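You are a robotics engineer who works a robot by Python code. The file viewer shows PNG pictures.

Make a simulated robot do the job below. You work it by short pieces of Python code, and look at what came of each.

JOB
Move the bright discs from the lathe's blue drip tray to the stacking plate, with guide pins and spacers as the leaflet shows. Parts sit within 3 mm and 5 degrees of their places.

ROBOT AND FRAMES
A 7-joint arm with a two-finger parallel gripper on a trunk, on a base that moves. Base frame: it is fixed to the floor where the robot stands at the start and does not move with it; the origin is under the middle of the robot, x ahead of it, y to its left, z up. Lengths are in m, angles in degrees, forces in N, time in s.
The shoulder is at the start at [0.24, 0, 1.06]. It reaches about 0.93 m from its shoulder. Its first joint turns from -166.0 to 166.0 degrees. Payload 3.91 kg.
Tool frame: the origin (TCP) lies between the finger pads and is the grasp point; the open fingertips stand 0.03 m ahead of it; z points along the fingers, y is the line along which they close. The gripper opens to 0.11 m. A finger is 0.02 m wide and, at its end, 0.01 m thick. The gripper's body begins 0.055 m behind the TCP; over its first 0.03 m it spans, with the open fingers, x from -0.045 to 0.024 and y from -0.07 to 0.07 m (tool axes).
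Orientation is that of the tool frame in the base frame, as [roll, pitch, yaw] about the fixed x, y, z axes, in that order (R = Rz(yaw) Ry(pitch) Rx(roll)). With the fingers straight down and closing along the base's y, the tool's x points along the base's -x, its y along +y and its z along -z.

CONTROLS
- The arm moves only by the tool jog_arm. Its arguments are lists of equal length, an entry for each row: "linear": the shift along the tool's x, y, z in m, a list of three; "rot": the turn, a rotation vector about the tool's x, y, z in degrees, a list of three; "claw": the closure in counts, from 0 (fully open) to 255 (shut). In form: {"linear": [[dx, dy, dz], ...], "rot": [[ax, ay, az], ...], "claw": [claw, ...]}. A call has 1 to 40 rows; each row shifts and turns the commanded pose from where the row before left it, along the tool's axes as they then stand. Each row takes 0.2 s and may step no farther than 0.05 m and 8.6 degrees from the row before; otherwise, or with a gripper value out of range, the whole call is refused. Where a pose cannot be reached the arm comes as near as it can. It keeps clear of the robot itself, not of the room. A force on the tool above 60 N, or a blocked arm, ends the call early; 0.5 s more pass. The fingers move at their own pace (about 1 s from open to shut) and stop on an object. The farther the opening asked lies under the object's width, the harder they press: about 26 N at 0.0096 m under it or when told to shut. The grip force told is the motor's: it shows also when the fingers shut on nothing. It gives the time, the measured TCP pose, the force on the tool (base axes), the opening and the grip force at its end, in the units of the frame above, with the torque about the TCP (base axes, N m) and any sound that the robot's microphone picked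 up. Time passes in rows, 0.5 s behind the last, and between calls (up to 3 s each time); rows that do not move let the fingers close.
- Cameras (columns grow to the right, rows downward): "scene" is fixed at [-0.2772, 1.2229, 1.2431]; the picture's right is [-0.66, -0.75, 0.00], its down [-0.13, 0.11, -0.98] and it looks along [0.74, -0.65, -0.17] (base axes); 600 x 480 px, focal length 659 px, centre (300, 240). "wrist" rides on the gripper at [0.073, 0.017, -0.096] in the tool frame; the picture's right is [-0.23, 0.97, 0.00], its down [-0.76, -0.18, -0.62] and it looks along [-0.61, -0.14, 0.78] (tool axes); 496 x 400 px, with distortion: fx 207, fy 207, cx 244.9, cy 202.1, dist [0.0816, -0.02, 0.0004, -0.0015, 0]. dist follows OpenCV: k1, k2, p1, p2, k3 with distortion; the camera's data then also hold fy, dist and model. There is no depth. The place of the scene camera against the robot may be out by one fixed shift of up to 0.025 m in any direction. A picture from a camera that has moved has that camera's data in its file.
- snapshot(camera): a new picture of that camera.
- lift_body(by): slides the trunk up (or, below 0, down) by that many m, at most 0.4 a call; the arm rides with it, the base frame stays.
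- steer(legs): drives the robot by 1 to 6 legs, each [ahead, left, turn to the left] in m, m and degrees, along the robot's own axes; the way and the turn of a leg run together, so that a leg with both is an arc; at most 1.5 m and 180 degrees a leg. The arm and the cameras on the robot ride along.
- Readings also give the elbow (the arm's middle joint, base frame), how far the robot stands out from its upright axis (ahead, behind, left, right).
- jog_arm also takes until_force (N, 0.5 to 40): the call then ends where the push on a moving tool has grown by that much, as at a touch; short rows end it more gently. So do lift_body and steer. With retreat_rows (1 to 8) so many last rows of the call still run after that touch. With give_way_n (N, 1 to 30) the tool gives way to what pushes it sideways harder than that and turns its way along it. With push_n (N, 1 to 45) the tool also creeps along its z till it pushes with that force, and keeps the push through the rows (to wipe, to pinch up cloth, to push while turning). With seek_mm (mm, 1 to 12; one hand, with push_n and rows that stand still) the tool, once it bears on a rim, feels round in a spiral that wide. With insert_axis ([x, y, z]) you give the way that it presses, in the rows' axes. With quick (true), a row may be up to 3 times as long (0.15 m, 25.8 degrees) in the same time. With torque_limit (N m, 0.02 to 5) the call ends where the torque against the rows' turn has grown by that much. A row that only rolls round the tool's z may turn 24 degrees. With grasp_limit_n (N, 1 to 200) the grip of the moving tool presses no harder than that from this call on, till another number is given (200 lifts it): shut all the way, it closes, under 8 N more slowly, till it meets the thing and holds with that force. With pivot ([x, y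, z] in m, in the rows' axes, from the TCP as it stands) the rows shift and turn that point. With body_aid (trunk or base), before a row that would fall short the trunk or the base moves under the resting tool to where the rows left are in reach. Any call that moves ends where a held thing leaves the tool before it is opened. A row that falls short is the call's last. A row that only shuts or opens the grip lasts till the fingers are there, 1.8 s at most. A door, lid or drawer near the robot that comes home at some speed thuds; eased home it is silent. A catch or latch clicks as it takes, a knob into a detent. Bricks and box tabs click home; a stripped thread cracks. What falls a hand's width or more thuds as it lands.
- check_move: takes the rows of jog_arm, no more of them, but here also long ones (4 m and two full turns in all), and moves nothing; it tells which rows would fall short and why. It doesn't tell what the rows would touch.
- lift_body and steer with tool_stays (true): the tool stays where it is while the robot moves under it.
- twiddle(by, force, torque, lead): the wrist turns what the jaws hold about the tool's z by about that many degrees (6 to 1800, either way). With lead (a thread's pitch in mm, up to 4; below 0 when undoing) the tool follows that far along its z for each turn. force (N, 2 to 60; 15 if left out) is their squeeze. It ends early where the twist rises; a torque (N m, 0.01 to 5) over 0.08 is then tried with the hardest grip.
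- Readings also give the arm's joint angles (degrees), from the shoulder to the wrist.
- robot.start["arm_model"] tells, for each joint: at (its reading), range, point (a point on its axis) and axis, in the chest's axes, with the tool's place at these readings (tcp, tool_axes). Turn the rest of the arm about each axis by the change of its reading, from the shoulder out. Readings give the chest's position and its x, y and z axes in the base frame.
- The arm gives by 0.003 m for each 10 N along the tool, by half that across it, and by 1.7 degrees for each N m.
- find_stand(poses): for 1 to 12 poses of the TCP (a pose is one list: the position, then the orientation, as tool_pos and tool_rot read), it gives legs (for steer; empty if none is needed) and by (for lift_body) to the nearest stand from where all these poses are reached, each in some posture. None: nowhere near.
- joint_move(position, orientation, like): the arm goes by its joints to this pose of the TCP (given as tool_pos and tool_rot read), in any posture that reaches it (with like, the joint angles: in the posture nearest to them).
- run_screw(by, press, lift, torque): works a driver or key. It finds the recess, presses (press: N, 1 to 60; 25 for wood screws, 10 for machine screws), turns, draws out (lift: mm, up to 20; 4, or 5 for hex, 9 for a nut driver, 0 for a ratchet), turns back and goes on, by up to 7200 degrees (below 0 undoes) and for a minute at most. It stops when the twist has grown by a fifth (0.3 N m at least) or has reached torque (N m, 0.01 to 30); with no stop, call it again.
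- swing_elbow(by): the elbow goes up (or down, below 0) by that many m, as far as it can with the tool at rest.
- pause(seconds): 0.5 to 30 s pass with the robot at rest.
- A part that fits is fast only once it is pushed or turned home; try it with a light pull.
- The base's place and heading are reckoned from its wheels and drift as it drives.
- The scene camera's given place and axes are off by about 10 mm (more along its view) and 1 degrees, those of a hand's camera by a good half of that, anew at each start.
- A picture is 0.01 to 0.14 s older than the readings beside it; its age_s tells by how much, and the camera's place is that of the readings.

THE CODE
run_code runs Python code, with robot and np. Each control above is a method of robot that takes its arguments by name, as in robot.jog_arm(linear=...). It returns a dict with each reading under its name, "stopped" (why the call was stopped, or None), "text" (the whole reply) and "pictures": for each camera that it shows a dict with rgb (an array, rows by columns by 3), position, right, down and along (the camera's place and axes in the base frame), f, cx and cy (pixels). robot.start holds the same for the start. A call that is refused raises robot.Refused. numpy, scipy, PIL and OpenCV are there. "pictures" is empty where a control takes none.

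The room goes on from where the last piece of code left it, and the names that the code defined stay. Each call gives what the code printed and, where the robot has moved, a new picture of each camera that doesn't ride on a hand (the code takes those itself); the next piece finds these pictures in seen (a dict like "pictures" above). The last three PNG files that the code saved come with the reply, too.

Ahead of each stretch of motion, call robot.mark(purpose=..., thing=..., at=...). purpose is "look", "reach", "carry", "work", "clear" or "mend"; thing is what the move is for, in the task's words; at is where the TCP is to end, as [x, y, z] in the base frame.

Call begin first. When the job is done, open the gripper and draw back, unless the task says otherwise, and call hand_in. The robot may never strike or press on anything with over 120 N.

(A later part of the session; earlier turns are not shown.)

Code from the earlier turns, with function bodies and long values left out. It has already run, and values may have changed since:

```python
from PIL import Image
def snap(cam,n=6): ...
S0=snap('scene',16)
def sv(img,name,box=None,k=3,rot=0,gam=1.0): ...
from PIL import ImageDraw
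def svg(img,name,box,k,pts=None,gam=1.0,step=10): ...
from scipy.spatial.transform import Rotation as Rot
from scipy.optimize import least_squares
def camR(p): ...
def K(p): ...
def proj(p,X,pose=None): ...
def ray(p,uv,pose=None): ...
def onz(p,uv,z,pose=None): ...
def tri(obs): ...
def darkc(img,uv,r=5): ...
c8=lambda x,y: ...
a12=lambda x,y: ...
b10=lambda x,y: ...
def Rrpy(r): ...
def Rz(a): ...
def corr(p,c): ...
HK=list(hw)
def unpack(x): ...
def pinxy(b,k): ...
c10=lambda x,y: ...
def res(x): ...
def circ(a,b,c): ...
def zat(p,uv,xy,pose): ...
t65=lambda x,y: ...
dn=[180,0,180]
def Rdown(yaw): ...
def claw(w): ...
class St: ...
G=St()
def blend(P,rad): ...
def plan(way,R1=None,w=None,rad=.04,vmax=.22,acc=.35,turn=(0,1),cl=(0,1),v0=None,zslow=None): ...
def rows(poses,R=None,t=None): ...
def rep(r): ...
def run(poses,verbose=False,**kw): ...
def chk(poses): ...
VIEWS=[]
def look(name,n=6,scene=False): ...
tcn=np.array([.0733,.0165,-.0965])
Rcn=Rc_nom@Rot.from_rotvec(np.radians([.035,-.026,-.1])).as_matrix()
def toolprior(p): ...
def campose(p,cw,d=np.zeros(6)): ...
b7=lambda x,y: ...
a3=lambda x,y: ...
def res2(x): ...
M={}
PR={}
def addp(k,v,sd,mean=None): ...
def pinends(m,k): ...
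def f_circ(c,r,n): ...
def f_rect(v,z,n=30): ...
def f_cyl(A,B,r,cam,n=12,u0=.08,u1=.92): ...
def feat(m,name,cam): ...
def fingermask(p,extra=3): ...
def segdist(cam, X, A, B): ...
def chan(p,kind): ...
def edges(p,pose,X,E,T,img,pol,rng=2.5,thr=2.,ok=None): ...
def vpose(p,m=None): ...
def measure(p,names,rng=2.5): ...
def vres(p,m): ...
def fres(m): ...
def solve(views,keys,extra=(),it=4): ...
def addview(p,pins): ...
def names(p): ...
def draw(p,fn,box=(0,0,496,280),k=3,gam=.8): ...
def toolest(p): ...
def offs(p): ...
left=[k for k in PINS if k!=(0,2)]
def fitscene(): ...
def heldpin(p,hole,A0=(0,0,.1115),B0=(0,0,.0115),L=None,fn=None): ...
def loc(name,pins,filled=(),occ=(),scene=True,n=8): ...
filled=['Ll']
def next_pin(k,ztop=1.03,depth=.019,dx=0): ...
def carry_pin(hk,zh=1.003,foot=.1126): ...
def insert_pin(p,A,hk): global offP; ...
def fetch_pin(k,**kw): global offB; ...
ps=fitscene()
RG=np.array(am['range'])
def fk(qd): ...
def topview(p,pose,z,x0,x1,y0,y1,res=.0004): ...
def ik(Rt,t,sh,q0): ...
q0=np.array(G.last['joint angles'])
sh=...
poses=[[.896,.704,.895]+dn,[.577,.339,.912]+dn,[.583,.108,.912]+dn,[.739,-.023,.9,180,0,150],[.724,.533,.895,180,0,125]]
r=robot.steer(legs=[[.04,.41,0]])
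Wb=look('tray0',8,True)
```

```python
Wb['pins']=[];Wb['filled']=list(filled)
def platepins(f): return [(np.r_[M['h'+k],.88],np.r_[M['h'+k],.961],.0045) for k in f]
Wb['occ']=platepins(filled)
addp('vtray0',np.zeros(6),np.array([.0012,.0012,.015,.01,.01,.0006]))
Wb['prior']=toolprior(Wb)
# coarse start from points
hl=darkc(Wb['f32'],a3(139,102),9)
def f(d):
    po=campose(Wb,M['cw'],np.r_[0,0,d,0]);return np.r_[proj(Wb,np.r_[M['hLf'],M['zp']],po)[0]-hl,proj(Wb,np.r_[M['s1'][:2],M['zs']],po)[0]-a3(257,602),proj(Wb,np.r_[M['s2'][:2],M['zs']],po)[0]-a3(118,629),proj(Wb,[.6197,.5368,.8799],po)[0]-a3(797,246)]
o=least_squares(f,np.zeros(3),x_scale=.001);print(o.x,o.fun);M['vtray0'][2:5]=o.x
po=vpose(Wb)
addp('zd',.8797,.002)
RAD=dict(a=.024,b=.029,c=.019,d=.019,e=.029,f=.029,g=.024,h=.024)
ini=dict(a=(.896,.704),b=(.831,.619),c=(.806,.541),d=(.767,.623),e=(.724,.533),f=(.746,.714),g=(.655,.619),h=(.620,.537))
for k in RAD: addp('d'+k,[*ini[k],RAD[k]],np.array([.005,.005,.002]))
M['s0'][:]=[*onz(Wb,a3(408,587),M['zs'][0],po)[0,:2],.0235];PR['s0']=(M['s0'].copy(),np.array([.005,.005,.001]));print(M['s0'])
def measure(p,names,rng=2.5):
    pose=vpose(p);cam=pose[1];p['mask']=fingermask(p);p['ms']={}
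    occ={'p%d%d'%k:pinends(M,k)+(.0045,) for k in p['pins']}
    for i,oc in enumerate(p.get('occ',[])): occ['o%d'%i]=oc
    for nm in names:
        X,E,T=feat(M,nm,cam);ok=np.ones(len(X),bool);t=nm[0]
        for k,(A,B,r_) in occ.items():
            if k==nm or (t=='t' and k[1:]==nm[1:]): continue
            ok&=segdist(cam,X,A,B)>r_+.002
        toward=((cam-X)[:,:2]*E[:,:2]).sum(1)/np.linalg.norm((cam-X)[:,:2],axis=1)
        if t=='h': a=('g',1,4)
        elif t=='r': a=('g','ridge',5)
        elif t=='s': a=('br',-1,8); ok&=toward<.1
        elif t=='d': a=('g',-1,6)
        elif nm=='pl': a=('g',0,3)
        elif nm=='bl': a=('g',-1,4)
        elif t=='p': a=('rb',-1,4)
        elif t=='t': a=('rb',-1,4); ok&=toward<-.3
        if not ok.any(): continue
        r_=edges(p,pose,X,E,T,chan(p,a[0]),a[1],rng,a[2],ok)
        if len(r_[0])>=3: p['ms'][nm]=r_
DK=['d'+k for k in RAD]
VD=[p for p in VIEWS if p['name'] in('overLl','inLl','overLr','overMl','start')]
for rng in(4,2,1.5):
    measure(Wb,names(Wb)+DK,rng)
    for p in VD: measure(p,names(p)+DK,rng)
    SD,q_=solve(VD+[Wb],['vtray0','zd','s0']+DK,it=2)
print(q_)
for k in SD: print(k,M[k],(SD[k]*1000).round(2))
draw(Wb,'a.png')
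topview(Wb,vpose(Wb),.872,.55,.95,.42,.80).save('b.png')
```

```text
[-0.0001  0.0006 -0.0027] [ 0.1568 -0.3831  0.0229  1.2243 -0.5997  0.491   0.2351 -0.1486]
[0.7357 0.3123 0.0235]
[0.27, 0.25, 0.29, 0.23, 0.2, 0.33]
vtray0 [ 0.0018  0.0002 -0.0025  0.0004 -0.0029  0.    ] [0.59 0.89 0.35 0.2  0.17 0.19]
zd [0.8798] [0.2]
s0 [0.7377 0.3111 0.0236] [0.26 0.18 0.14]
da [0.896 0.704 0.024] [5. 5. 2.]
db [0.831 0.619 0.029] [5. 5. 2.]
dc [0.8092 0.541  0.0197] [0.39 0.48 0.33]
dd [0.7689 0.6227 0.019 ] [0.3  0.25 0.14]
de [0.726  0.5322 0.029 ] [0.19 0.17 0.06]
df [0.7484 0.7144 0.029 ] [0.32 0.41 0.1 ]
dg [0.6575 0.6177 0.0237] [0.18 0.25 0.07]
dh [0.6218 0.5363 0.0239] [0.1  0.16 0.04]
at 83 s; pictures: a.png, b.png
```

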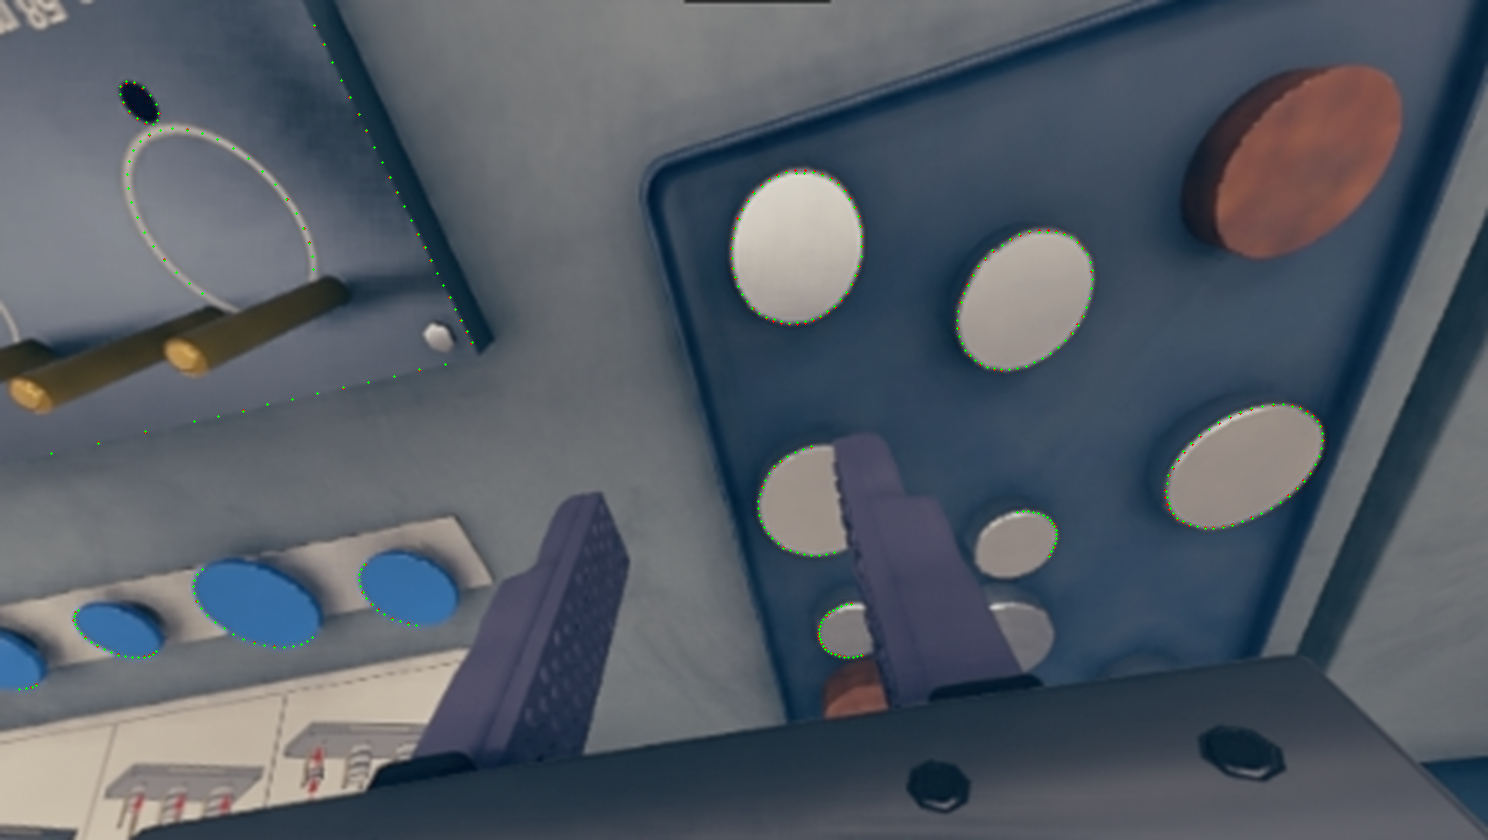

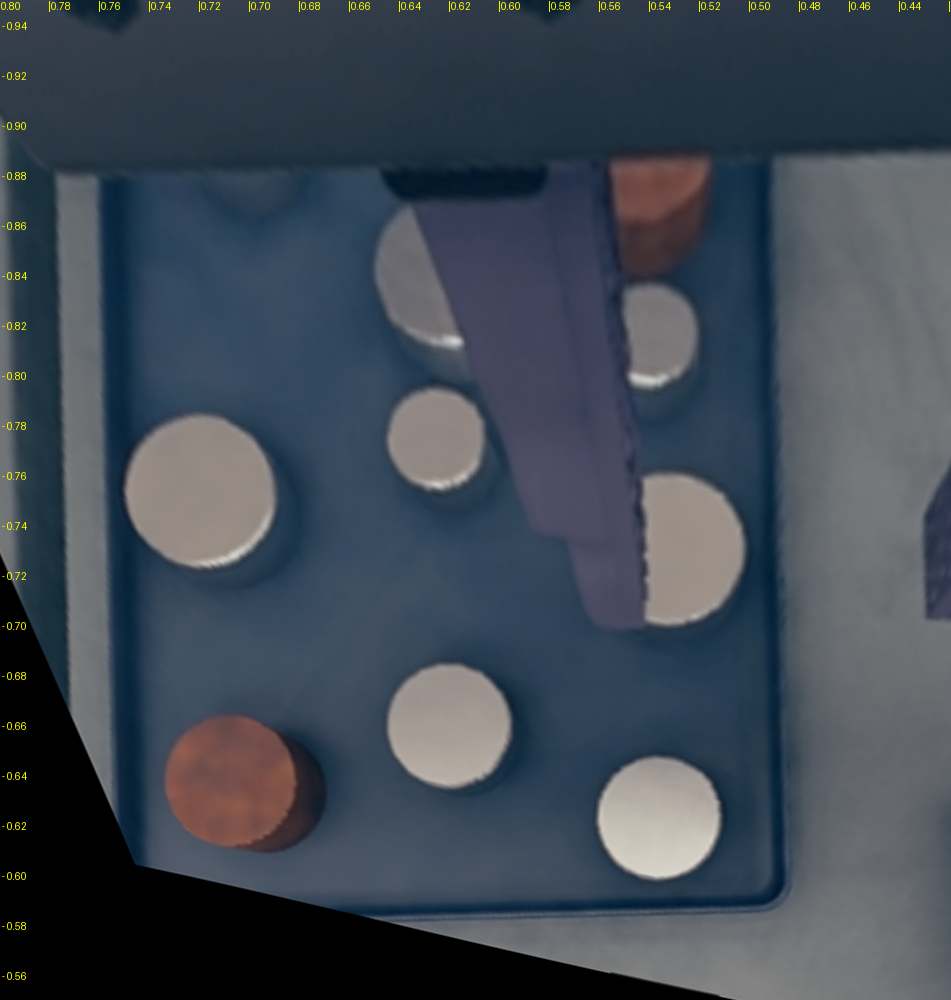

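```python
BASE=dict(yaw=M['vtray0'][2],piv=Wb['prior'][1].copy(),sh=np.r_[M['vtray0'][3:5],0])
_tp=toolprior
def toolprior2(p):
    R,t=_tp(p);Q=Rz(BASE['yaw']);return Q@R,Q@(t-BASE['piv'])+BASE['piv']+BASE['sh']
Re,te=toolest(Wb)
G.R=Rz(np.radians(-.2))@G.R;G.t=te-[0,0,.0005]
print(te,Rot.from_matrix(Re@G.R.T).as_rotvec(degrees=True))
M['db'][:2]=[.833,.619];M['da'][:2]=[.898,.704]
RUST=[(np.array([.868,.551]),.030,.8865),(np.array([.629,.703]),.025,.887)]
intray=list('abcdefgh');onrack=[0,1,2,3,4];STK={'L':[],'M':[],'S':[]}
TY=Rz(.02)[:2,:2];TC=np.array([.755,.622]);TH=np.array([.167,.128])
def clearance(k,yaw,w):
    R=Rdown(yaw)[:2,:2];c=M['d'+k][:2]
    loc_=np.array([[x,s*y] for x in np.linspace(-.0098,.0098,7) for y in np.linspace(w/2,w/2+.0105,4) for s in(1,-1)]);Pn=c+loc_@R.T
    d=[(TH-np.abs((Pn-TC)@TY)).min()]
    for j in intray:
        if j!=k: d.append(np.linalg.norm(Pn-M['d'+j][:2],axis=1).min()-RAD[j])
    for c_,r_,_ in RUST: d.append(np.linalg.norm(Pn-c_,axis=1).min()-r_)
    return min(d)
for k in 'efbhgacd': print(k,[(y,round(1000*clearance(k,y,2*RAD[k]+.012))) for y in(-70,-60,-50,-40,-30,-20,-10,0,10,20,30,45,60)])
def cylocc(cam,X,xy,z0,z1,r):
    d=X-cam;s0=np.clip((z1-cam[2])/d[:,2],0,.995);s1=np.clip((z0-cam[2])/d[:,2],0,.995)
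    a=cam[:2]-xy;dd_=d[:,:2];s=np.clip(-(dd_@a)/np.maximum((dd_**2).sum(1),1e-12),s0,s1)
    return (np.linalg.norm(a+dd_*s[:,None],axis=1)<r)&(s1>s0)
def occluders(held=None):
    o={}
    for k in filled: o['P'+k]=(M['h'+k],.87,.9615,.0045)
    for k in left: o['p%d%d'%k]=(pinxy(M['bg'],k),.88,.9615,.0045)
    for s_,L in STK.items():
        if L: o['K'+s_]=(M['r'+s_][:2],.87,L[-1]['top'],L[0]['r']+.001)
    for i,(c_,r_,z_) in enumerate(RUST): o['R%d'%i]=(c_,.86,z_,r_)
    if held is not None: o['held']=held
    return o
def measure2(p,names,rng):
    pose=vpose(p);cam=pose[1];p['mask']=fingermask(p);p['ms']={}
    for nm in names:
        X,E,T=feat(M,nm,cam);ok=np.ones(len(X),bool);t=nm[0]
        for k,(xy,z0,z1,r_) in p['occ2'].items():
            if k==nm or (t=='t' and k[1:]==nm[1:]): continue
            ok&=~cylocc(cam,X,xy,z0,z1+.001,r_+.002)
        toward=((cam-X)[:,:2]*E[:,:2]).sum(1)/np.linalg.norm((cam-X)[:,:2],axis=1)
        if t=='h': a=('g',1,4)
        elif t=='r': a=('g','ridge',5)
        elif t=='s': a=('br',-1,8); ok&=toward<.1
        elif t=='d': a=('g',-1,6)
        elif nm=='pl': a=('g',0,3)
        elif nm=='bl': a=('g',-1,4)
        elif t=='p': a=('rb',-1,4)
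        elif t=='t': a=('rb',-1,4); ok&=toward<-.3
        if not ok.any(): continue
        r_=edges(p,pose,X,E,T,chan(p,a[0]),a[1],rng,a[2],ok)
        if len(r_[0])>=3: p['ms'][nm]=r_
def names2(): return ['h'+k for k in HK if k not in filled]+['r'+s_ for s_ in 'LMS' if not STK[s_]]+['pl','bl']+['s%d'%i for i in onrack]+['p%d%d'%k for k in left]+['t%d%d'%k for k in left]+['d'+k for k in intray]
def loc2(name,held=None,scene=False,n=6,free=()):
    p=look(name,n,scene);p['prior']=toolprior2(p);addp('v'+name,np.zeros(6),np.array([.0015,.0015,.0025,.001,.001,.0007]))
    h=None
    if held is not None:
        t=p['prior'][1];h=(t[:2],t[2]-held[0]-held[1],t[2]-held[0],held[2]+.002)
    p['occ2']=occluders(h);p['names']=names2()
    for rng in(4,2,1.5):
        measure2(p,p['names'],rng);SD,q=solve([p],['v'+name]+list(free),it=2)
    o=offs(p);print('  fit',q,{k:len(v[0]) for k,v in p['ms'].items()},'\n  tool',toolest(p)[1],'off',(o[0]*1000).round(1),o[1].round(2),'v',(M['v'+name]*1000).round(1),'sd',(SD['v'+name][3:]*1000).round(2))
    for k in free: print('  ',k,M[k],(1000*SD[k]).round(2))
    return p
tg=np.r_[M['de'][:2],.894]
pl=plan([np.r_[tg[:2],.99],tg],R1=Rdown(-60),w=.070,rad=[(.09,.06)],turn=(0,.7),cl=(0,.5),zslow=(.03,.06));print(len(pl),chk(pl))
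```

```text
[0.6414 0.5081 1.0506] [-0.0465  0.1914  0.0463]
e [(-70, 15), (-60, 8), (-50, 3), (-40, -2), (-30, -5), (-20, -7), (-10, -8), (0, -7), (10, -8), (20, -7), (30, -6), (45, -1), (60, 7)]
f [(-70, 12), (-60, 5), (-50, -1), (-40, -5), (-30, -9), (-20, -10), (-10, -11), (0, -10), (10, -11), (20, -11), (30, -9), (45, -4), (60, 4)]
b [(-70, 2), (-60, 8), (-50, 15), (-40, 18), (-30, 16), (-20, 17), (-10, 10), (0, 4), (10, 0), (20, 0), (30, 1), (45, 0), (60, 3)]
h [(-70, -9), (-60, -8), (-50, -6), (-40, -2), (-30, 3), (-20, 4), (-10, 3), (0, 4), (10, 3), (20, 4), (30, 4), (45, -3), (60, -8)]
g [(-70, 28), (-60, 29), (-50, 25), (-40, 23), (-30, 24), (-20, 24), (-10, 23), (0, 24), (10, 24), (20, 24), (30, 23), (45, 25), (60, 30)]
a [(-70, -19), (-60, -18), (-50, -15), (-40, -12), (-30, -7), (-20, -1), (-10, 5), (0, 8), (10, 6), (20, 0), (30, -6), (45, -13), (60, -17)]
c [(-70, -7), (-60, -7), (-50, -4), (-40, 0), (-30, 6), (-20, 9), (-10, 9), (0, 10), (10, 9), (20, 9), (30, 10), (45, 9), (60, 0)]
d [(-70, -1), (-60, 2), (-50, 7), (-40, 13), (-30, 19), (-20, 23), (-10, 28), (0, 28), (10, 25), (20, 20), (30, 15), (45, 6), (60, 0)]
14 every row is in reach
at 83 s; pictures: scene
```

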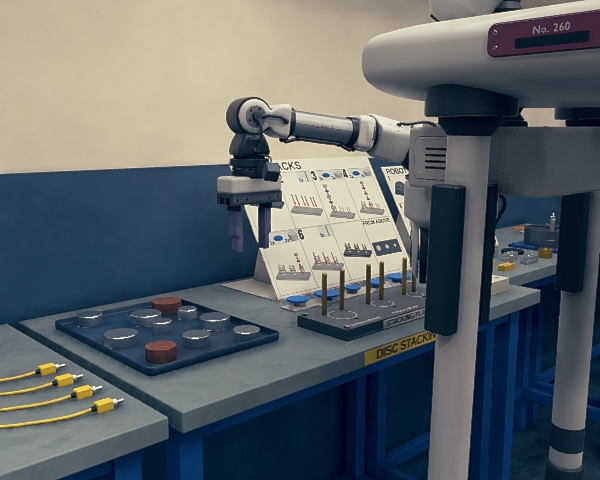

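```python
robot.mark(purpose='reach',thing='bright disc, 58 mm',at=list(tg))
pl=plan([np.r_[tg[:2],1.0],np.r_[tg[:2],.925]],R1=Rdown(-62),w=.070,rad=[(.09,.06)],turn=(0,.9),cl=(0,.5))
r=run(pl)
p=loc2('hov_e',free=['de'])
draw(p,'a.png')
topview(p,vpose(p),.872,.62,.86,.42,.70,.0003).save('b.png')
```

```text
t 86.3 pos [0.7252, 0.5352, 0.926] d(mm) [-0.8  3.   1. ] rot [-179.8, 0.0, 118.1] F [-1.2, 0.3, 0.0] M [0.01, -0.01, 0.04] w 0.0699 0.1 stop None
hov_e cam in tool [ 0.0724  0.0162 -0.0951] [ 0.0711 -0.0202 -0.0398]
  fit [0.63] {'hLf': 9, 'rL': 6, 'pl': 21, 'db': 6, 'dd': 22, 'de': 47, 'dg': 3, 'dh': 47} 
  tool [0.7268 0.5332 0.9243] off [ 0.8  1.1 -0.7] [-0.21  0.17 -0.14] v [-2.5  0.1 -1.4  1.1  1.5 -1. ] sd [0.1  0.05 0.1 ]
   de [0.7258 0.5318 0.0289] [0.09 0.09 0.05]
at 86 s; pictures: scene, a.png, b.png
```

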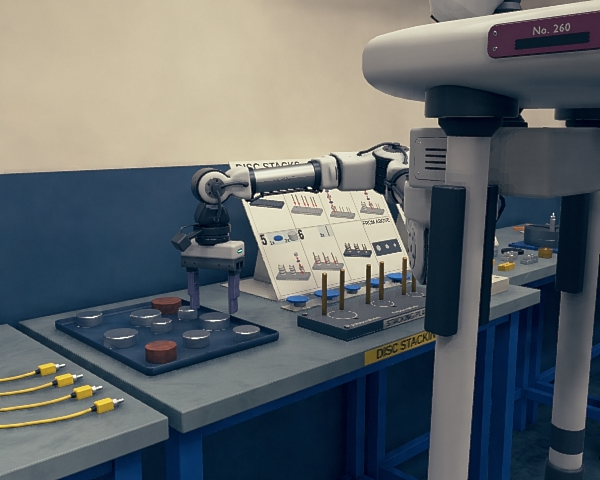

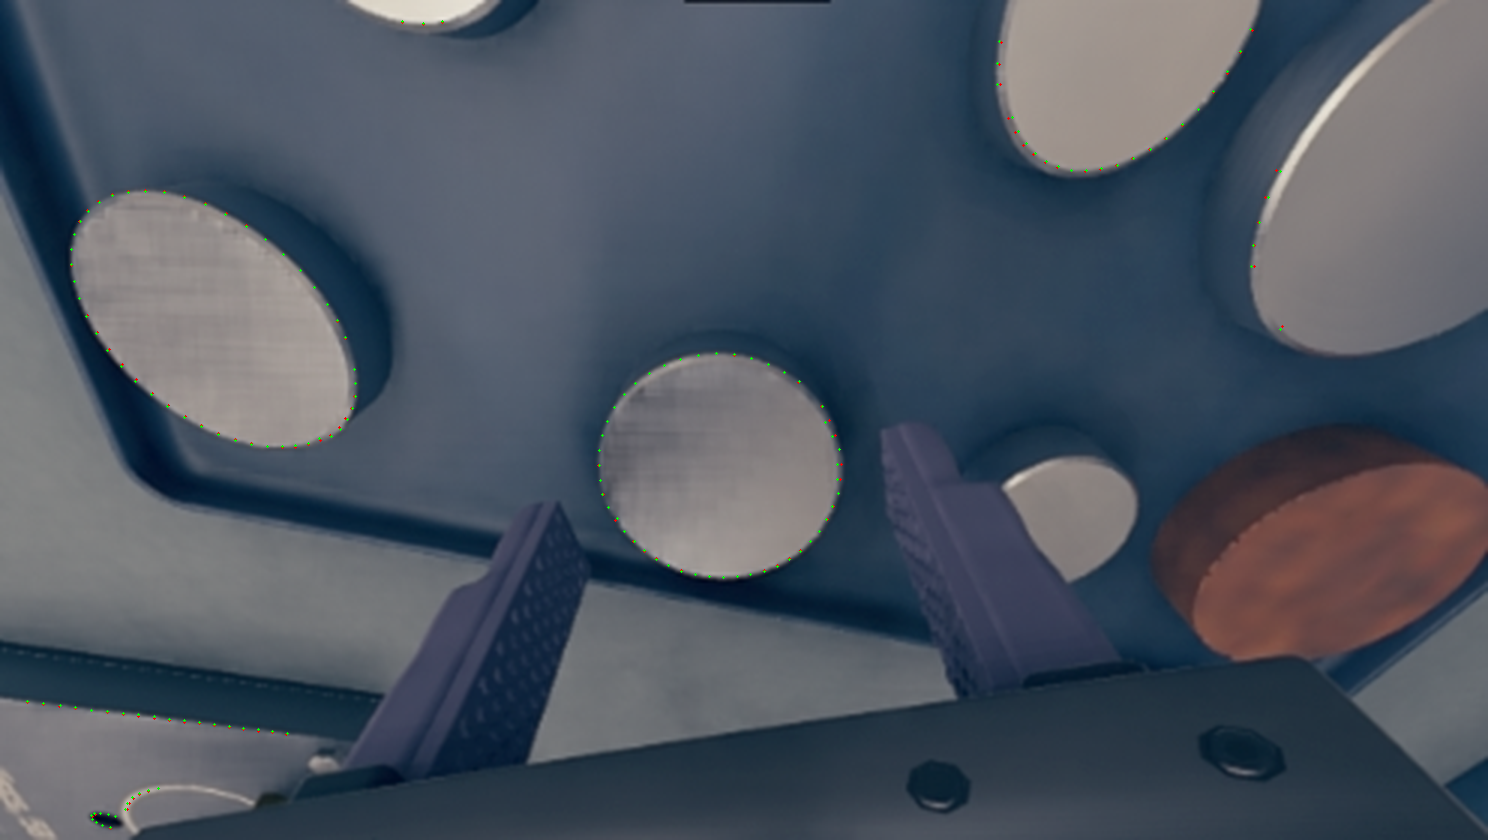

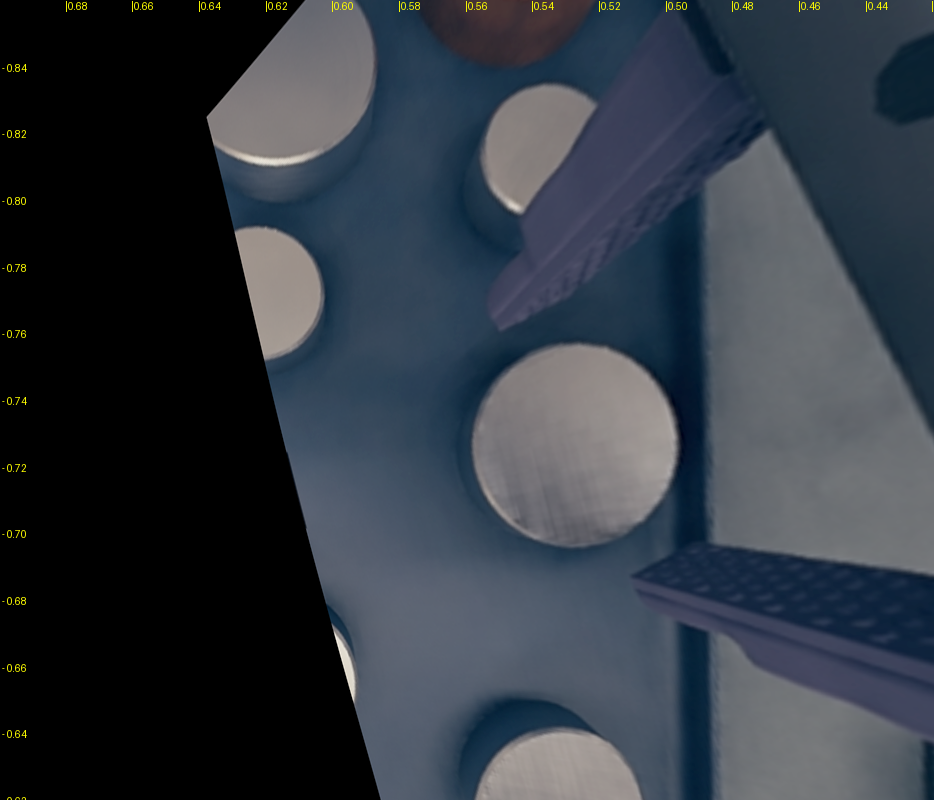

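```python
def grasp_from(p,tg,w=None):
    c=tg-offs(p)[0]*[.7,.7,1]
    pl=plan([np.r_[c[:2],(c[2]+G.t[2])/2+.005],c],rad=.01,vmax=.07,acc=.2,w=w)
    return run(pl+[(pl[-1][0],pl[-1][1],255)])
def inhand(p,zt,r,kind='d',xy0=(0,0),fn=None,freez=False):
    """circle of the held part's top edge, in the tool frame; zt: its depth along the tool's z"""
    pc=(Rcn@Rot.from_rotvec(M['cw'][:3]).as_matrix(),tcn+M['cw'][3:]);pp=dict(p);pp['mask']=fingermask(p,2);x=np.r_[xy0,r,zt];x0=x.copy()
    def F(x):
        X,E=f_circ(np.array([x[0],x[1],x[3]]),x[2],72);return X,E,np.cross([0,0,1.],E)
    for rng in(5,2.5,1.5):
        X,E,T=F(x)
        idx,uv,n=edges(pp,pc,X,E,T,chan(p,'g' if kind=='d' else 'br'),0 if kind=='d' else -1,rng,4)
        f=lambda x:np.r_[((proj(p,F(x)[0][idx],pc)-uv)*n).sum(1)/.4,(x[2]-r)/(.0001 if freez else .0005),(x[3]-zt)/(.002 if freez else .0001),x[1]/.001]
        o=least_squares(f,x,x_scale=.001,loss='cauchy');x=o.x
    print('  in hand (mm) x,y,r,z',(1000*x).round(2),'n',len(idx),'med',np.median(np.abs(o.fun)).round(2))
    if fn:
        box=(150,80,340,250);k=6;im=Image.fromarray((255*(p['rgb']/255.)**.8).astype(np.uint8)).crop(box);im=im.resize((im.width*k,im.height*k),Image.LANCZOS);d=ImageDraw.Draw(im)
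        for q,cc in((proj(p,F(x)[0],pc),(255,0,0)),(uv,(0,255,0))):
            for u in q:
                X=(u[0]+.5-box[0])*k;Y=(u[1]+.5-box[1])*k;d.ellipse([X-1.5,Y-1.5,X+1.5,Y+1.5],fill=cc)
        im.save(fn)
    return x
r=grasp_from(p,np.r_[M['de'][:2],.895])
intray.remove('e')
pg=loc2('grip_e',held=(.015,.02,.029))
ih=inhand(pg,toolest(pg)[1][2]-M['zd'][0],.029,fn='a.png')
```

```text
t 88.4 pos [0.7234, 0.5326, 0.8958] d(mm) [-1.9  1.6  0.1] rot [-179.8, 0.0, 118.1] F [-0.5, -0.9, 0.3] M [0.06, 0.01, -0.01] w 0.0571 26.1 stop None
grip_e cam in tool [ 0.0738  0.0172 -0.0966] [ 0.0252 -0.0732 -0.1833]
code12:69: RuntimeWarning: invalid value encountered in cast
  if 'mask' in p: good&=~p['mask'][np.clip(uv[:,1].round().astype(int),0,hgt-1),np.clip(uv[:,0].round().astype(int),0,wid-1)]
  fit [0.95] {'hLf': 7, 'rL': 4, 'pl': 7, 'db': 4, 'dc': 3, 'dd': 19, 'dh': 32} 
  tool [0.7254 0.5315 0.895 ] off [ 0.1  0.4 -0.7] [-0.27  0.12 -0.07] v [-2.8 -1.6 -0.9  1.4  1.5 -0.8] sd [0.07 0.04 0.08]
  in hand (mm) x,y,r,z [ 0.05 -0.08 28.94 15.22] n 52 med 0.18
at 88 s; pictures: scene, a.png
```

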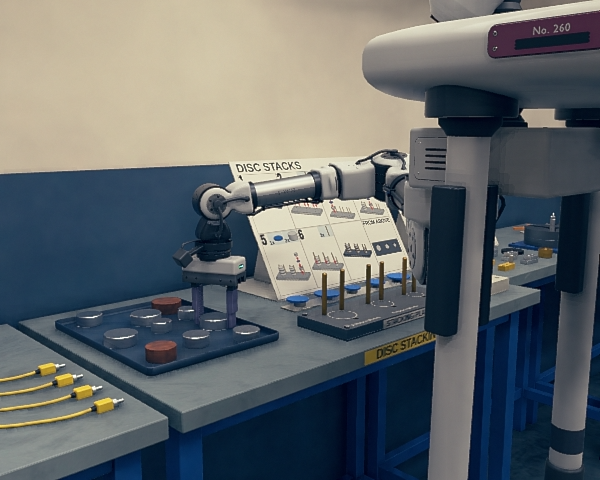

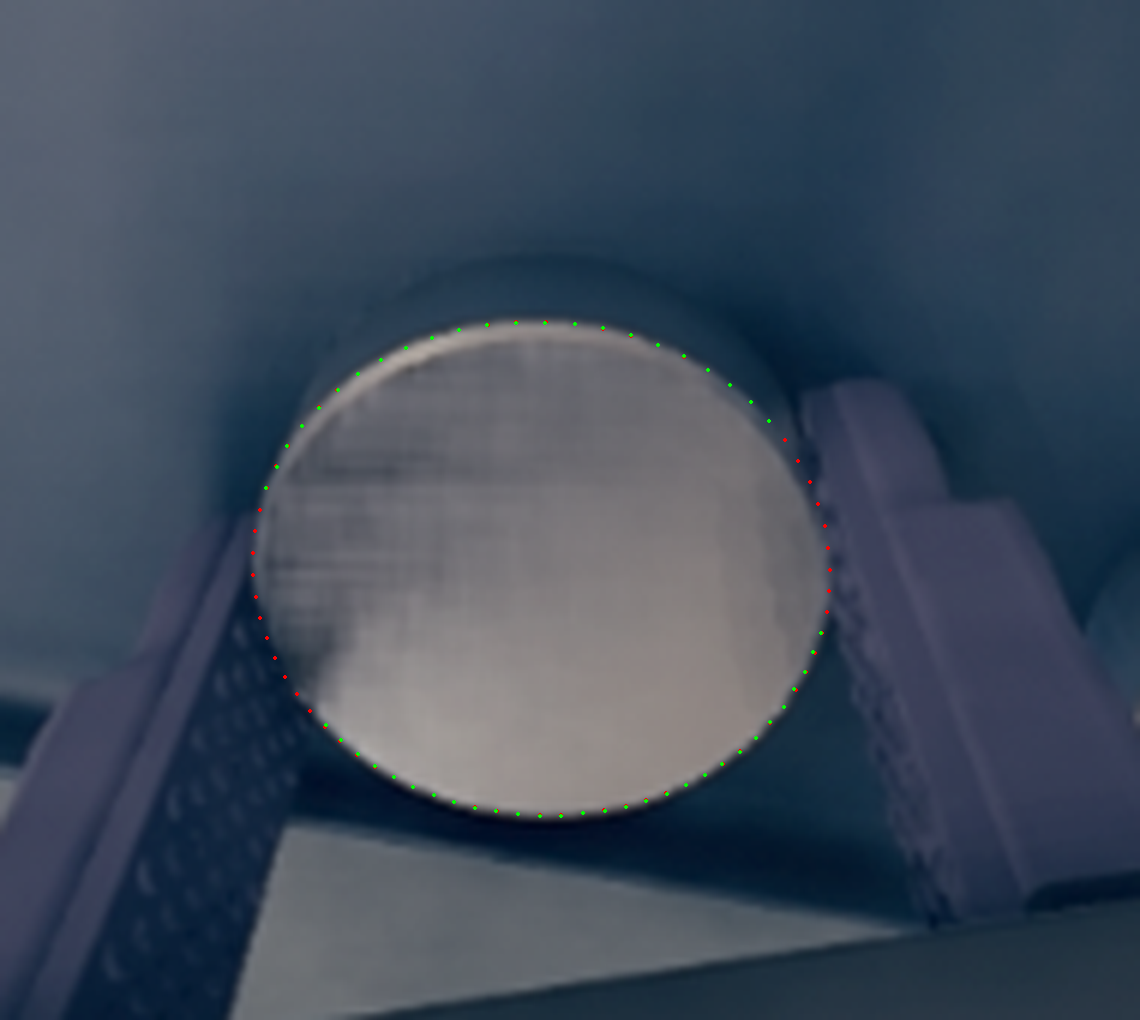

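```python
PY=np.degrees(M['pl'][0]);EX=Rz(M['pl'][0])[:,0]
offS=np.array([0.,0.,-.0003])
def carry_part(s_,zb,ih,thing,zsup,gap=.007,back=.003,yaw=None,lift=(.04,.08),via=(),turn=(.1,.8)):
    """zb: depth of the part's underside along the tool's z"""
    R1=Rdown(PY if yaw is None else yaw);c=np.r_[M['r'+s_][:2],zsup+zb]-R1@np.array([ih[0],ih[1],0])-offS
    robot.mark(purpose='carry',thing=thing,at=list(c))
    zt=.99+zb;a=c-EX*.010;h=c-EX*back+[0,0,gap]
    way=[np.r_[G.t[:2],zt]]+[np.r_[v,zt] for v in via]+[np.r_[a[:2],zt],np.r_[(a[:2]*.6+h[:2]*.4),min(h[2]+.02,zt-.02)],h]
    pl=plan(way,R1=R1,rad=[lift]+[.08]*len(via)+[(.04,.03),.01],turn=turn,v0=(.012,.06),zslow=(.02,.06))
    t=chk(pl);assert t.startswith('every row'),t
    return run(pl)
r=carry_part('L',.035,ih,'bright disc, 58 mm',M['zp'][0],gap=.008,lift=(.09,.09))
p=loc2('ov_e',held=(.015,.02,.029),scene=True)
ih2=inhand(p,ih[3],.029,xy0=ih[:2],fn='b.png')
R_,t_=toolest(p);print('disc-ring',1000*(t_+R_@np.array([ih2[0],ih2[1],.035])-np.r_[M['rL'][:2],M['zp']]))
draw(p,'a.png');svg(p['scene']['rgb'],'c.png',(300,255,390,335),10,gam=.8)
```

```text
t 92.9 pos [0.5727, 0.3412, 0.9241] d(mm) [-1.4  2.5  1.4] rot [-179.9, -0.1, -178.4] F [0.3, 1.0, -3.7] M [-0.01, -0.05, 0.02] w 0.0571 25.7 stop None
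ov_e cam in tool [ 0.0719  0.0162 -0.0959] [ 0.1298 -0.0384 -0.0357]
  fit [0.28] {'hLf': 7, 'hMf': 14, 'rM': 37, 'pl': 36} 
  tool [0.5737 0.3388 0.9238] off [-0.4  0.1  1.1] [-0.06  0.18 -0.09] v [ 0.4  0.6 -0.7  0.4  0.4  0.1] sd [0.1  0.1  0.13]
  in hand (mm) x,y,r,z [ 0.02 -0.09 28.92 15.22] n 53 med 0.16
disc-ring [-3.4863  0.0074  9.4439]
at 93 s; pictures: scene, b.png, a.png, c.png
```

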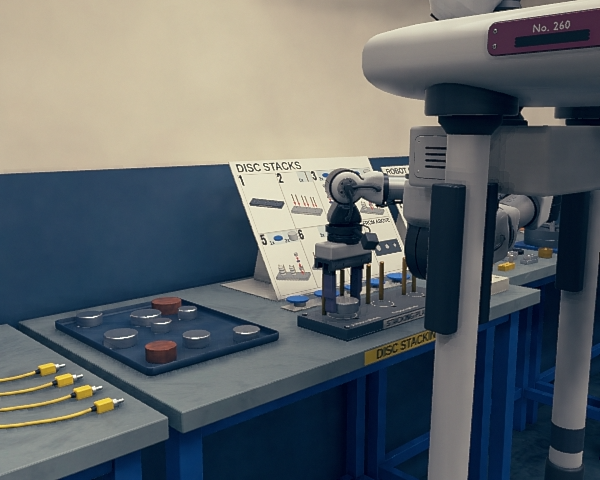

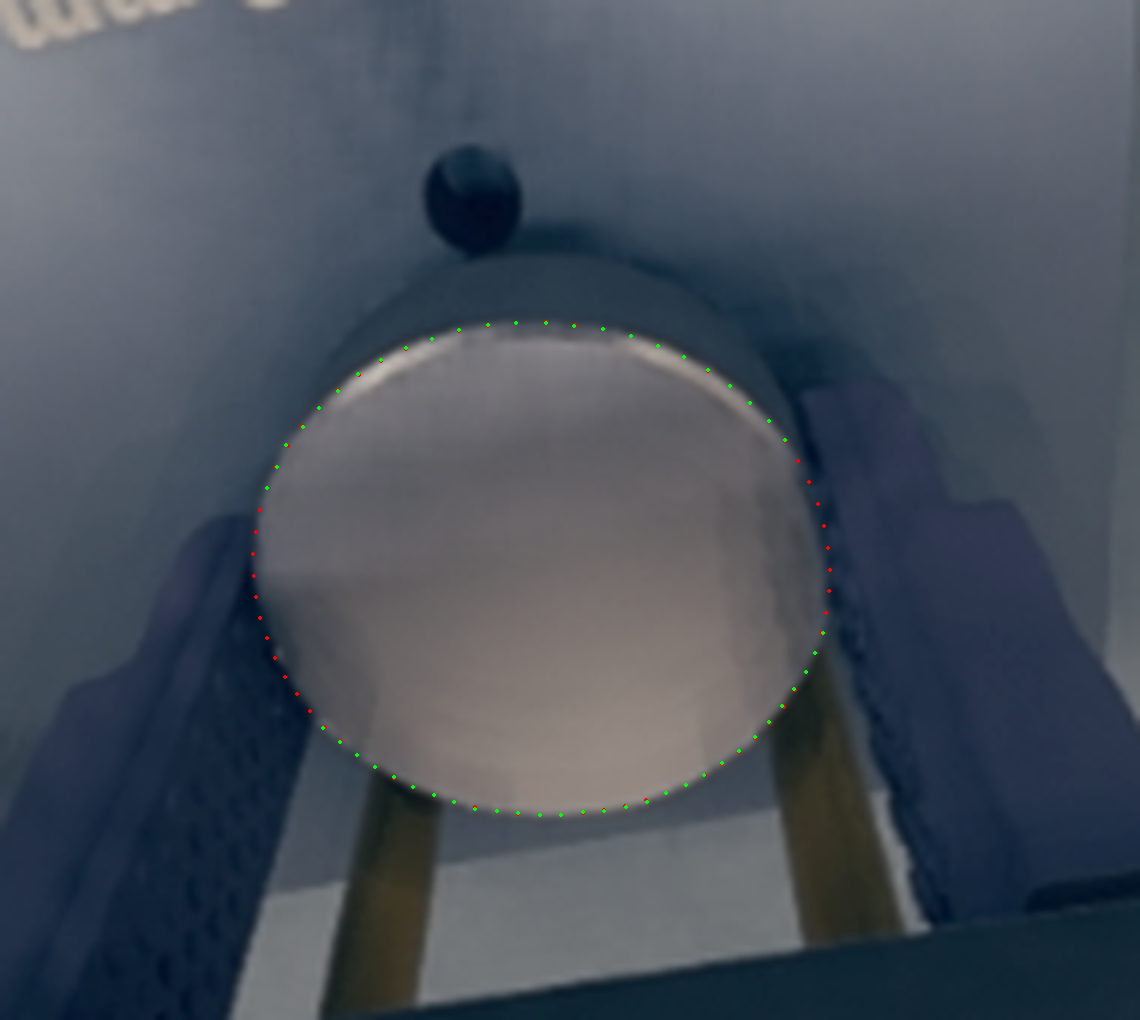

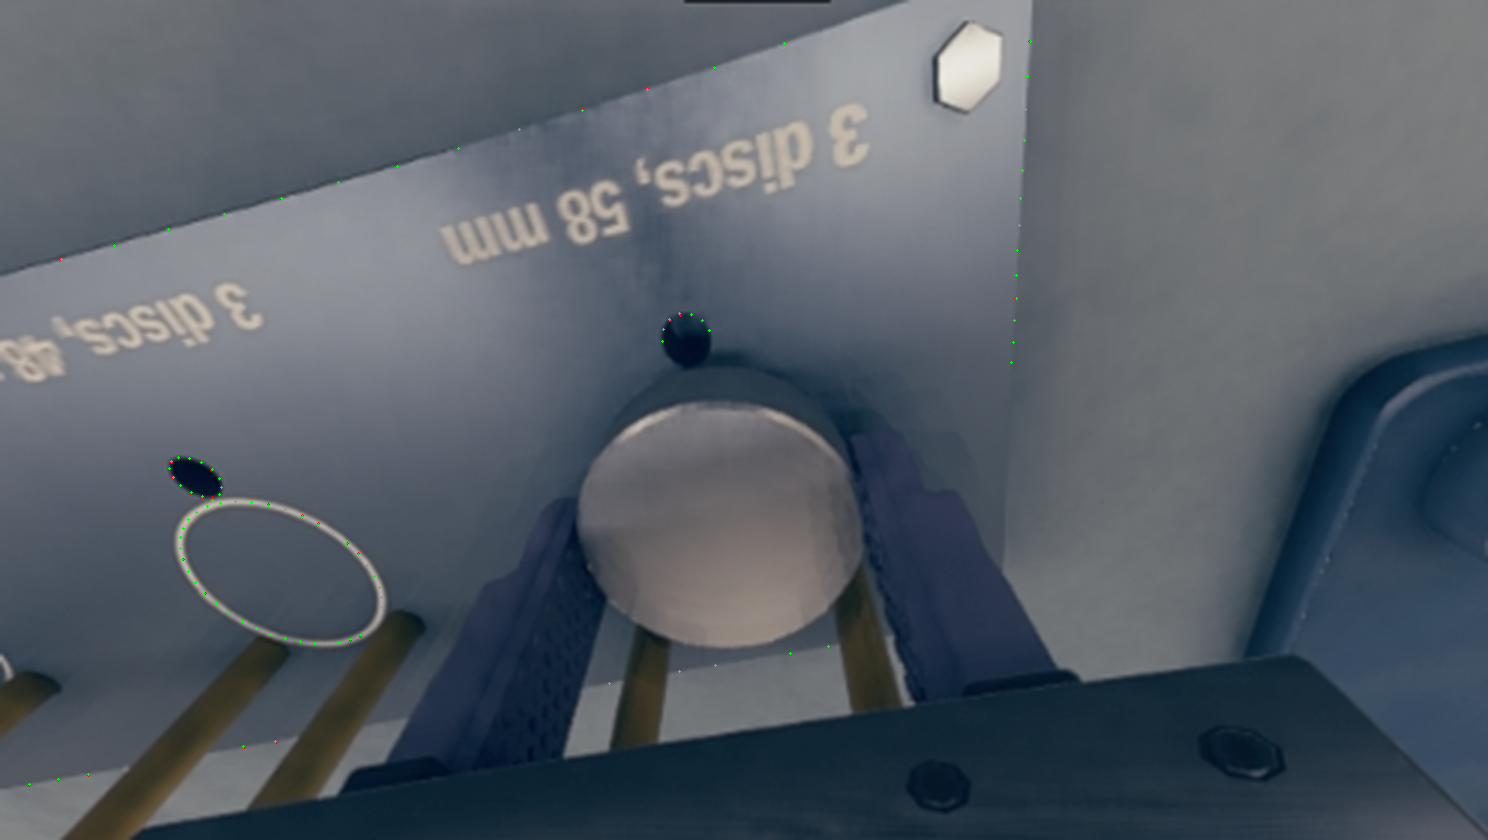

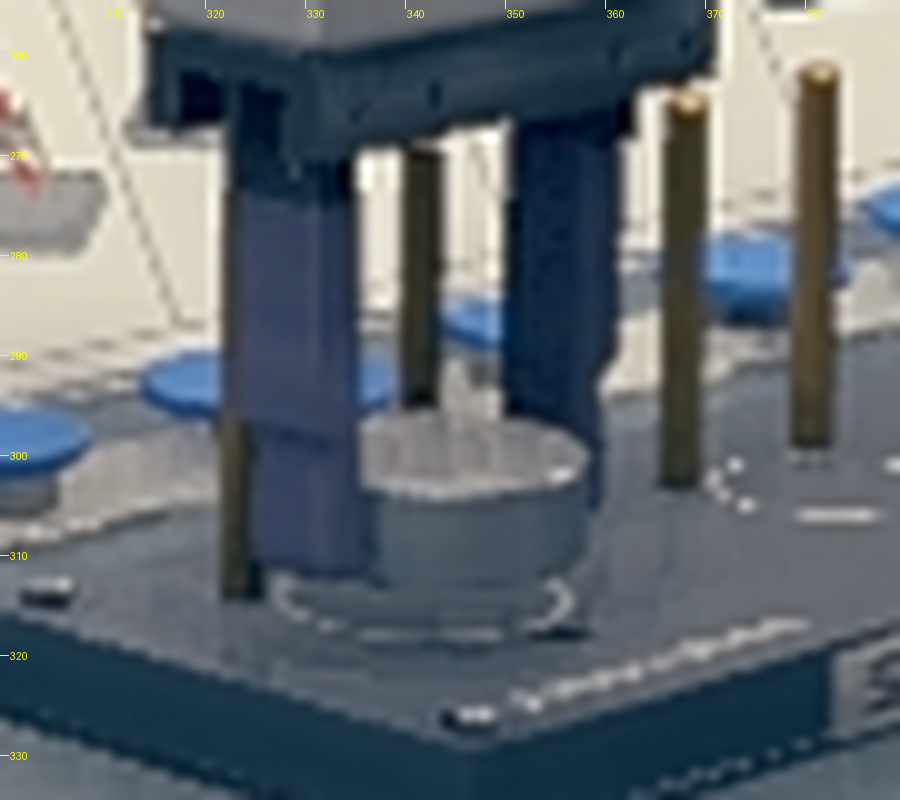

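```python
def set_part(p,s_,ih,zb,zsup,name,force=4.5,over=.003,held=None):
    global offS
    R_,t_=toolest(p);d=np.r_[M['r'+s_][:2],zsup]+EX*.0003-(t_+R_@np.array([ih[0],ih[1],zb]));gap=-d[2]
    d[:2]+=.5*(offs(p)[0][:2]-offT)
    print('  move',(1000*d).round(1))
    zs_=np.r_[(gap-.002)*np.array([.25,.6,.85,1]),gap+np.arange(-.001,over+.0001,.001)];fr=[.35,.75,1]
    t0_=G.t.copy();pl=[(G.R,t0_+np.r_[d[:2]*(fr[i] if i<3 else 1),-z_],255) for i,z_ in enumerate(zs_)]
    r=robot.jog_arm(**rows(pl),until_force=force);G.R,G.t,G.c=pl[-1];G.last=r;rep(r)
    q=loc2(name,held=held)
    dz=toolest(p)[1][2]-toolest(q)[1][2]
    if r['stopped']: G.t=np.r_[G.t[:2],t0_[2]-dz];q['cmd']=(G.R,G.t.copy())
    offS=.5*offS+.5*offs(q)[0]
    R_,t_=toolest(q);print('  part-ring',(1000*(t_+R_@np.array([ih[0],ih[1],zb])-np.r_[M['r'+s_][:2],zsup])).round(1))
    return q
offT=np.array([0.,0.])
q=set_part(p,'L',ih2,.035,M['zp'][0],'set_e',held=(.015,.02,.029))
ih3=inhand(q,ih[3],.029,xy0=ih[:2],freez=True)
svg(seen['scene']['rgb'],'c.png',(300,255,390,335),10,gam=.8)
draw(q,'a.png')
```

```text
move [ 3.6  0.1 -9.4]
t 95.2 pos [0.5765, 0.3415, 0.9122] d(mm) [-1.2  2.8  2. ] rot [-179.9, -0.1, -178.4] F [-0.3, 1.2, -3.5] M [-0.02, 0.0, 0.0] w 0.0571 25.4 stop stopped in row 9: the force on the tool changed by as much as was asked; the commanded pose now lies on the row's line, as far along as the tool got
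set_e cam in tool [ 0.0729  0.0153 -0.099 ] [ 0.0343 -0.0878 -0.0831]
  fit [0.32] {'hLf': 9, 'hMf': 14, 'rM': 37, 'pl': 33} 
  tool [0.5762 0.3382 0.9139] off [-1.5 -0.5  3.6] [-0.09  0.16 -0.12] v [ 0.5  1.  -1.4 -0.5  0.1  0.4] sd [0.09 0.08 0.12]
  part-ring [-1.  -0.6 -0.5]
  in hand (mm) x,y,r,z [-0.14 -0.15 29.   15.51] n 53 med 0.17
at 95 s; pictures: scene, c.png, a.png
```

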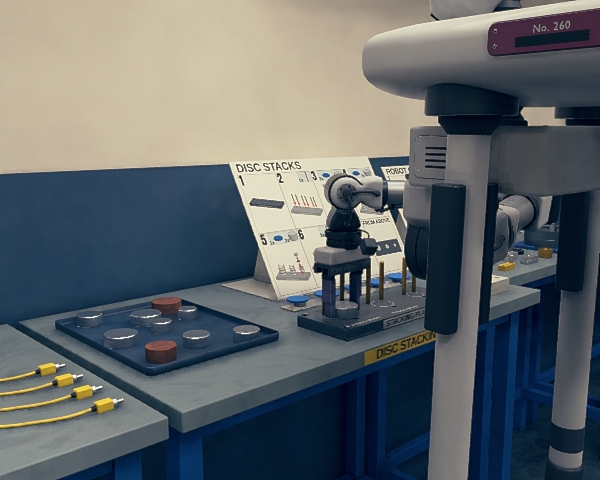

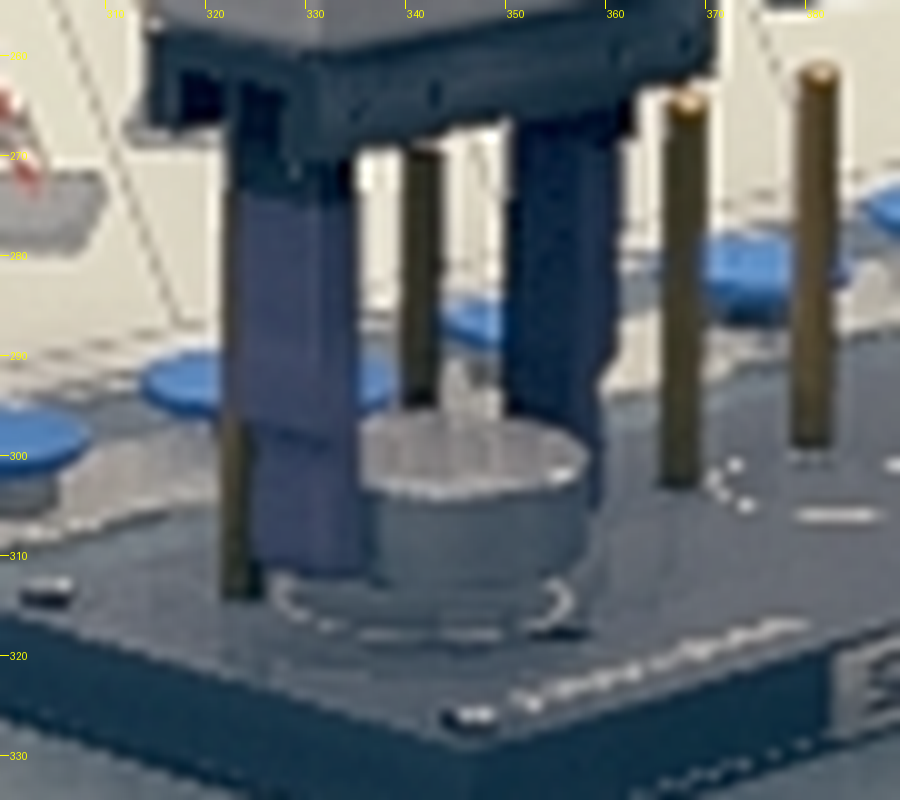

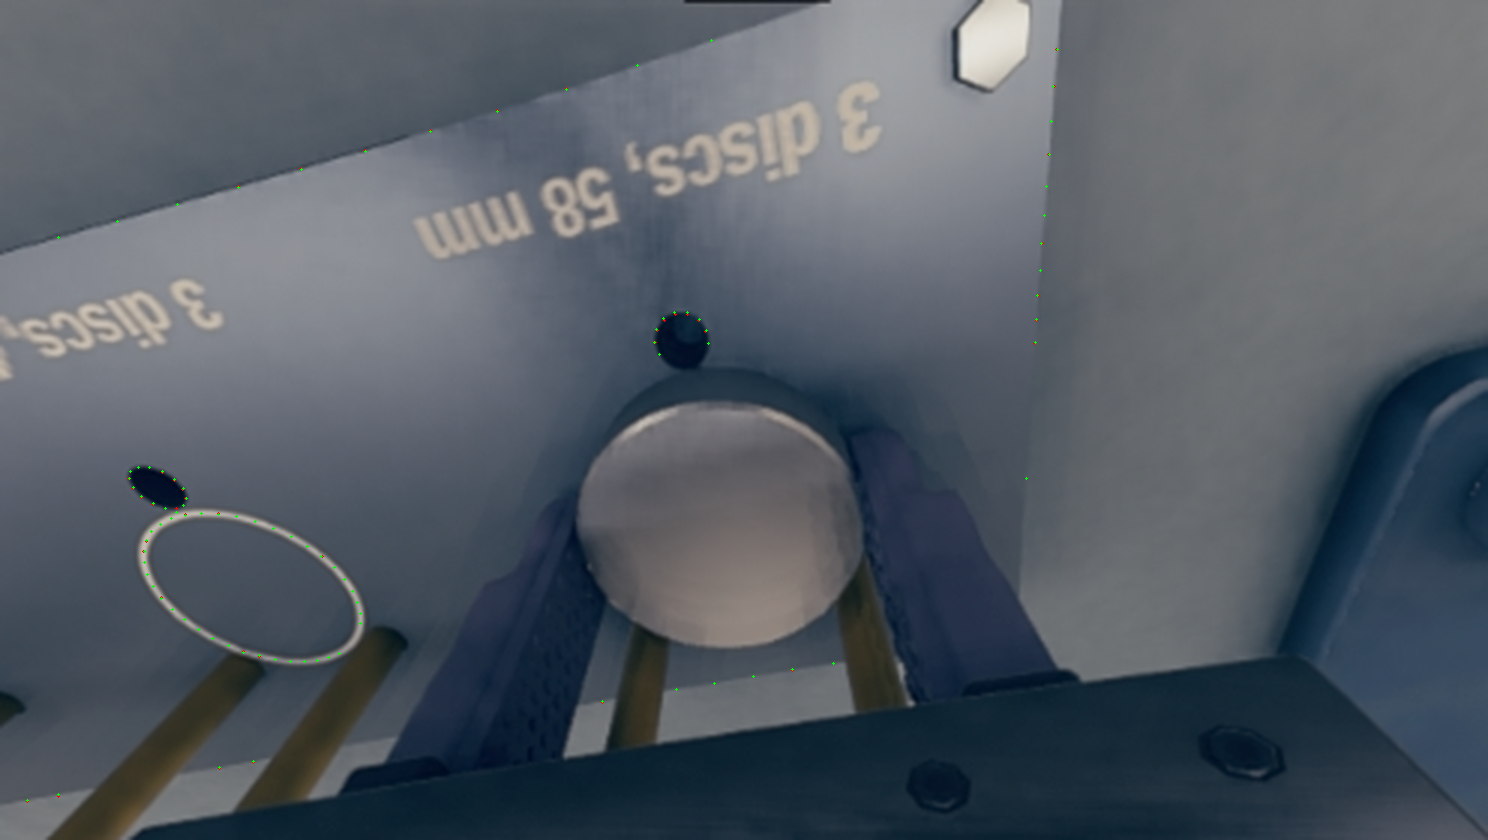

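```python
run([(G.R,G.t+[.0008,.0004,0],255),(G.R,G.t+[.0013,.0006,-.0005],255)])
q=loc2('set_e2',held=(.015,.02,.029));R_,t_=toolest(q);e_=t_+R_@np.array([ih2[0],ih2[1],.0345]);print('disc-ring',1000*(e_-np.r_[M['rL'][:2],M['zp']]))
STK['L'].append(dict(kind='d',r=.029,top=M['zp'][0]+.020,xy=e_[:2]))
def release(w,thing):
    robot.mark(purpose='clear',thing=thing,at=[G.t[0],G.t[1],1.02])
    return run([(G.R,G.t,claw(w))])
def reach(tg,R1,w,thing,zh,zt=1.025,turn=(.25,.85),rad2=(.08,.06)):
    robot.mark(purpose='reach',thing=thing,at=list(tg))
    pl=plan([np.r_[G.t[:2],zt],np.r_[tg[:2],zt],np.r_[tg[:2],zh]],R1=R1,w=w,rad=[(.027,.06),rad2],turn=turn,cl=(turn[0],.7),v0=(.015,.08))
    t=chk(pl);assert t.startswith('every row'),t
    return run(pl)
release(.068,'bright disc, 58 mm')
r=reach(np.r_[M['s1'][:2],.9025],Rdown(PY),.070,'spacer, 58 mm',.918,rad2=(.06,.05))
p=loc2('hov_s1',scene=True,n=10)
draw(p,'a.png');svg(p['rgb'],'b.png',(170,90,320,220),8,gam=.8)
svg(p['scene']['rgb'],'c.png',(280,255,390,335),10,gam=.8)
```

```text
t 95.9 pos [0.5779, 0.3411, 0.9138] d(mm) [-1.1  1.8  1.6] rot [-179.8, -0.2, -178.5] F [0.2, -0.3, -4.3] M [-0.02, -0.01, 0.02] w 0.0571 25.9 stop None
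set_e2 cam in tool [ 0.0716  0.0168 -0.0965] [ 0.1043  0.1495 -0.0982]
  fit [0.32] {'hLf': 11, 'hMf': 13, 'rM': 37, 'pl': 37} 
  tool [0.5775 0.3389 0.9139] off [-1.5 -0.4  1.7] [-0.07  0.27 -0.14] v [ 1.   0.9 -1.4 -1.2  0.2  0.1] sd [0.08 0.08 0.11]
disc-ring [0.2572 0.0984 0.0138]
t 96.7 pos [0.578, 0.3411, 0.9138] d(mm) [-1.   1.8  1.6] rot [-179.8, -0.2, -178.5] F [-0.1, 0.5, -0.7] M [-0.03, 0.03, 0.0] w 0.0681 0.1 stop None
t 100.4 pos [0.7307, 0.2333, 0.9176] d(mm) [-1.2  3.9 -0.4] rot [-179.7, -0.2, -178.5] F [-0.2, 0.9, -0.9] M [-0.02, 0.0, 0.0] w 0.0703 0.1 stop None
hov_s1 cam in tool [ 0.0733  0.0146 -0.0972] [ 0.1366  0.1312 -0.0384]
  fit [0.24] {'s0': 14, 's1': 24, 's2': 12, 's3': 17} 
  tool [0.731  0.2288 0.9182] off [-0.9 -0.6  0.2] [-0.19  0.25 -0.14] v [ 0.5  0.4 -0.8  0.6 -0.6  0.3] sd [0.1  0.09 0.08]
at 100 s; pictures: scene, a.png, b.png, c.png
```

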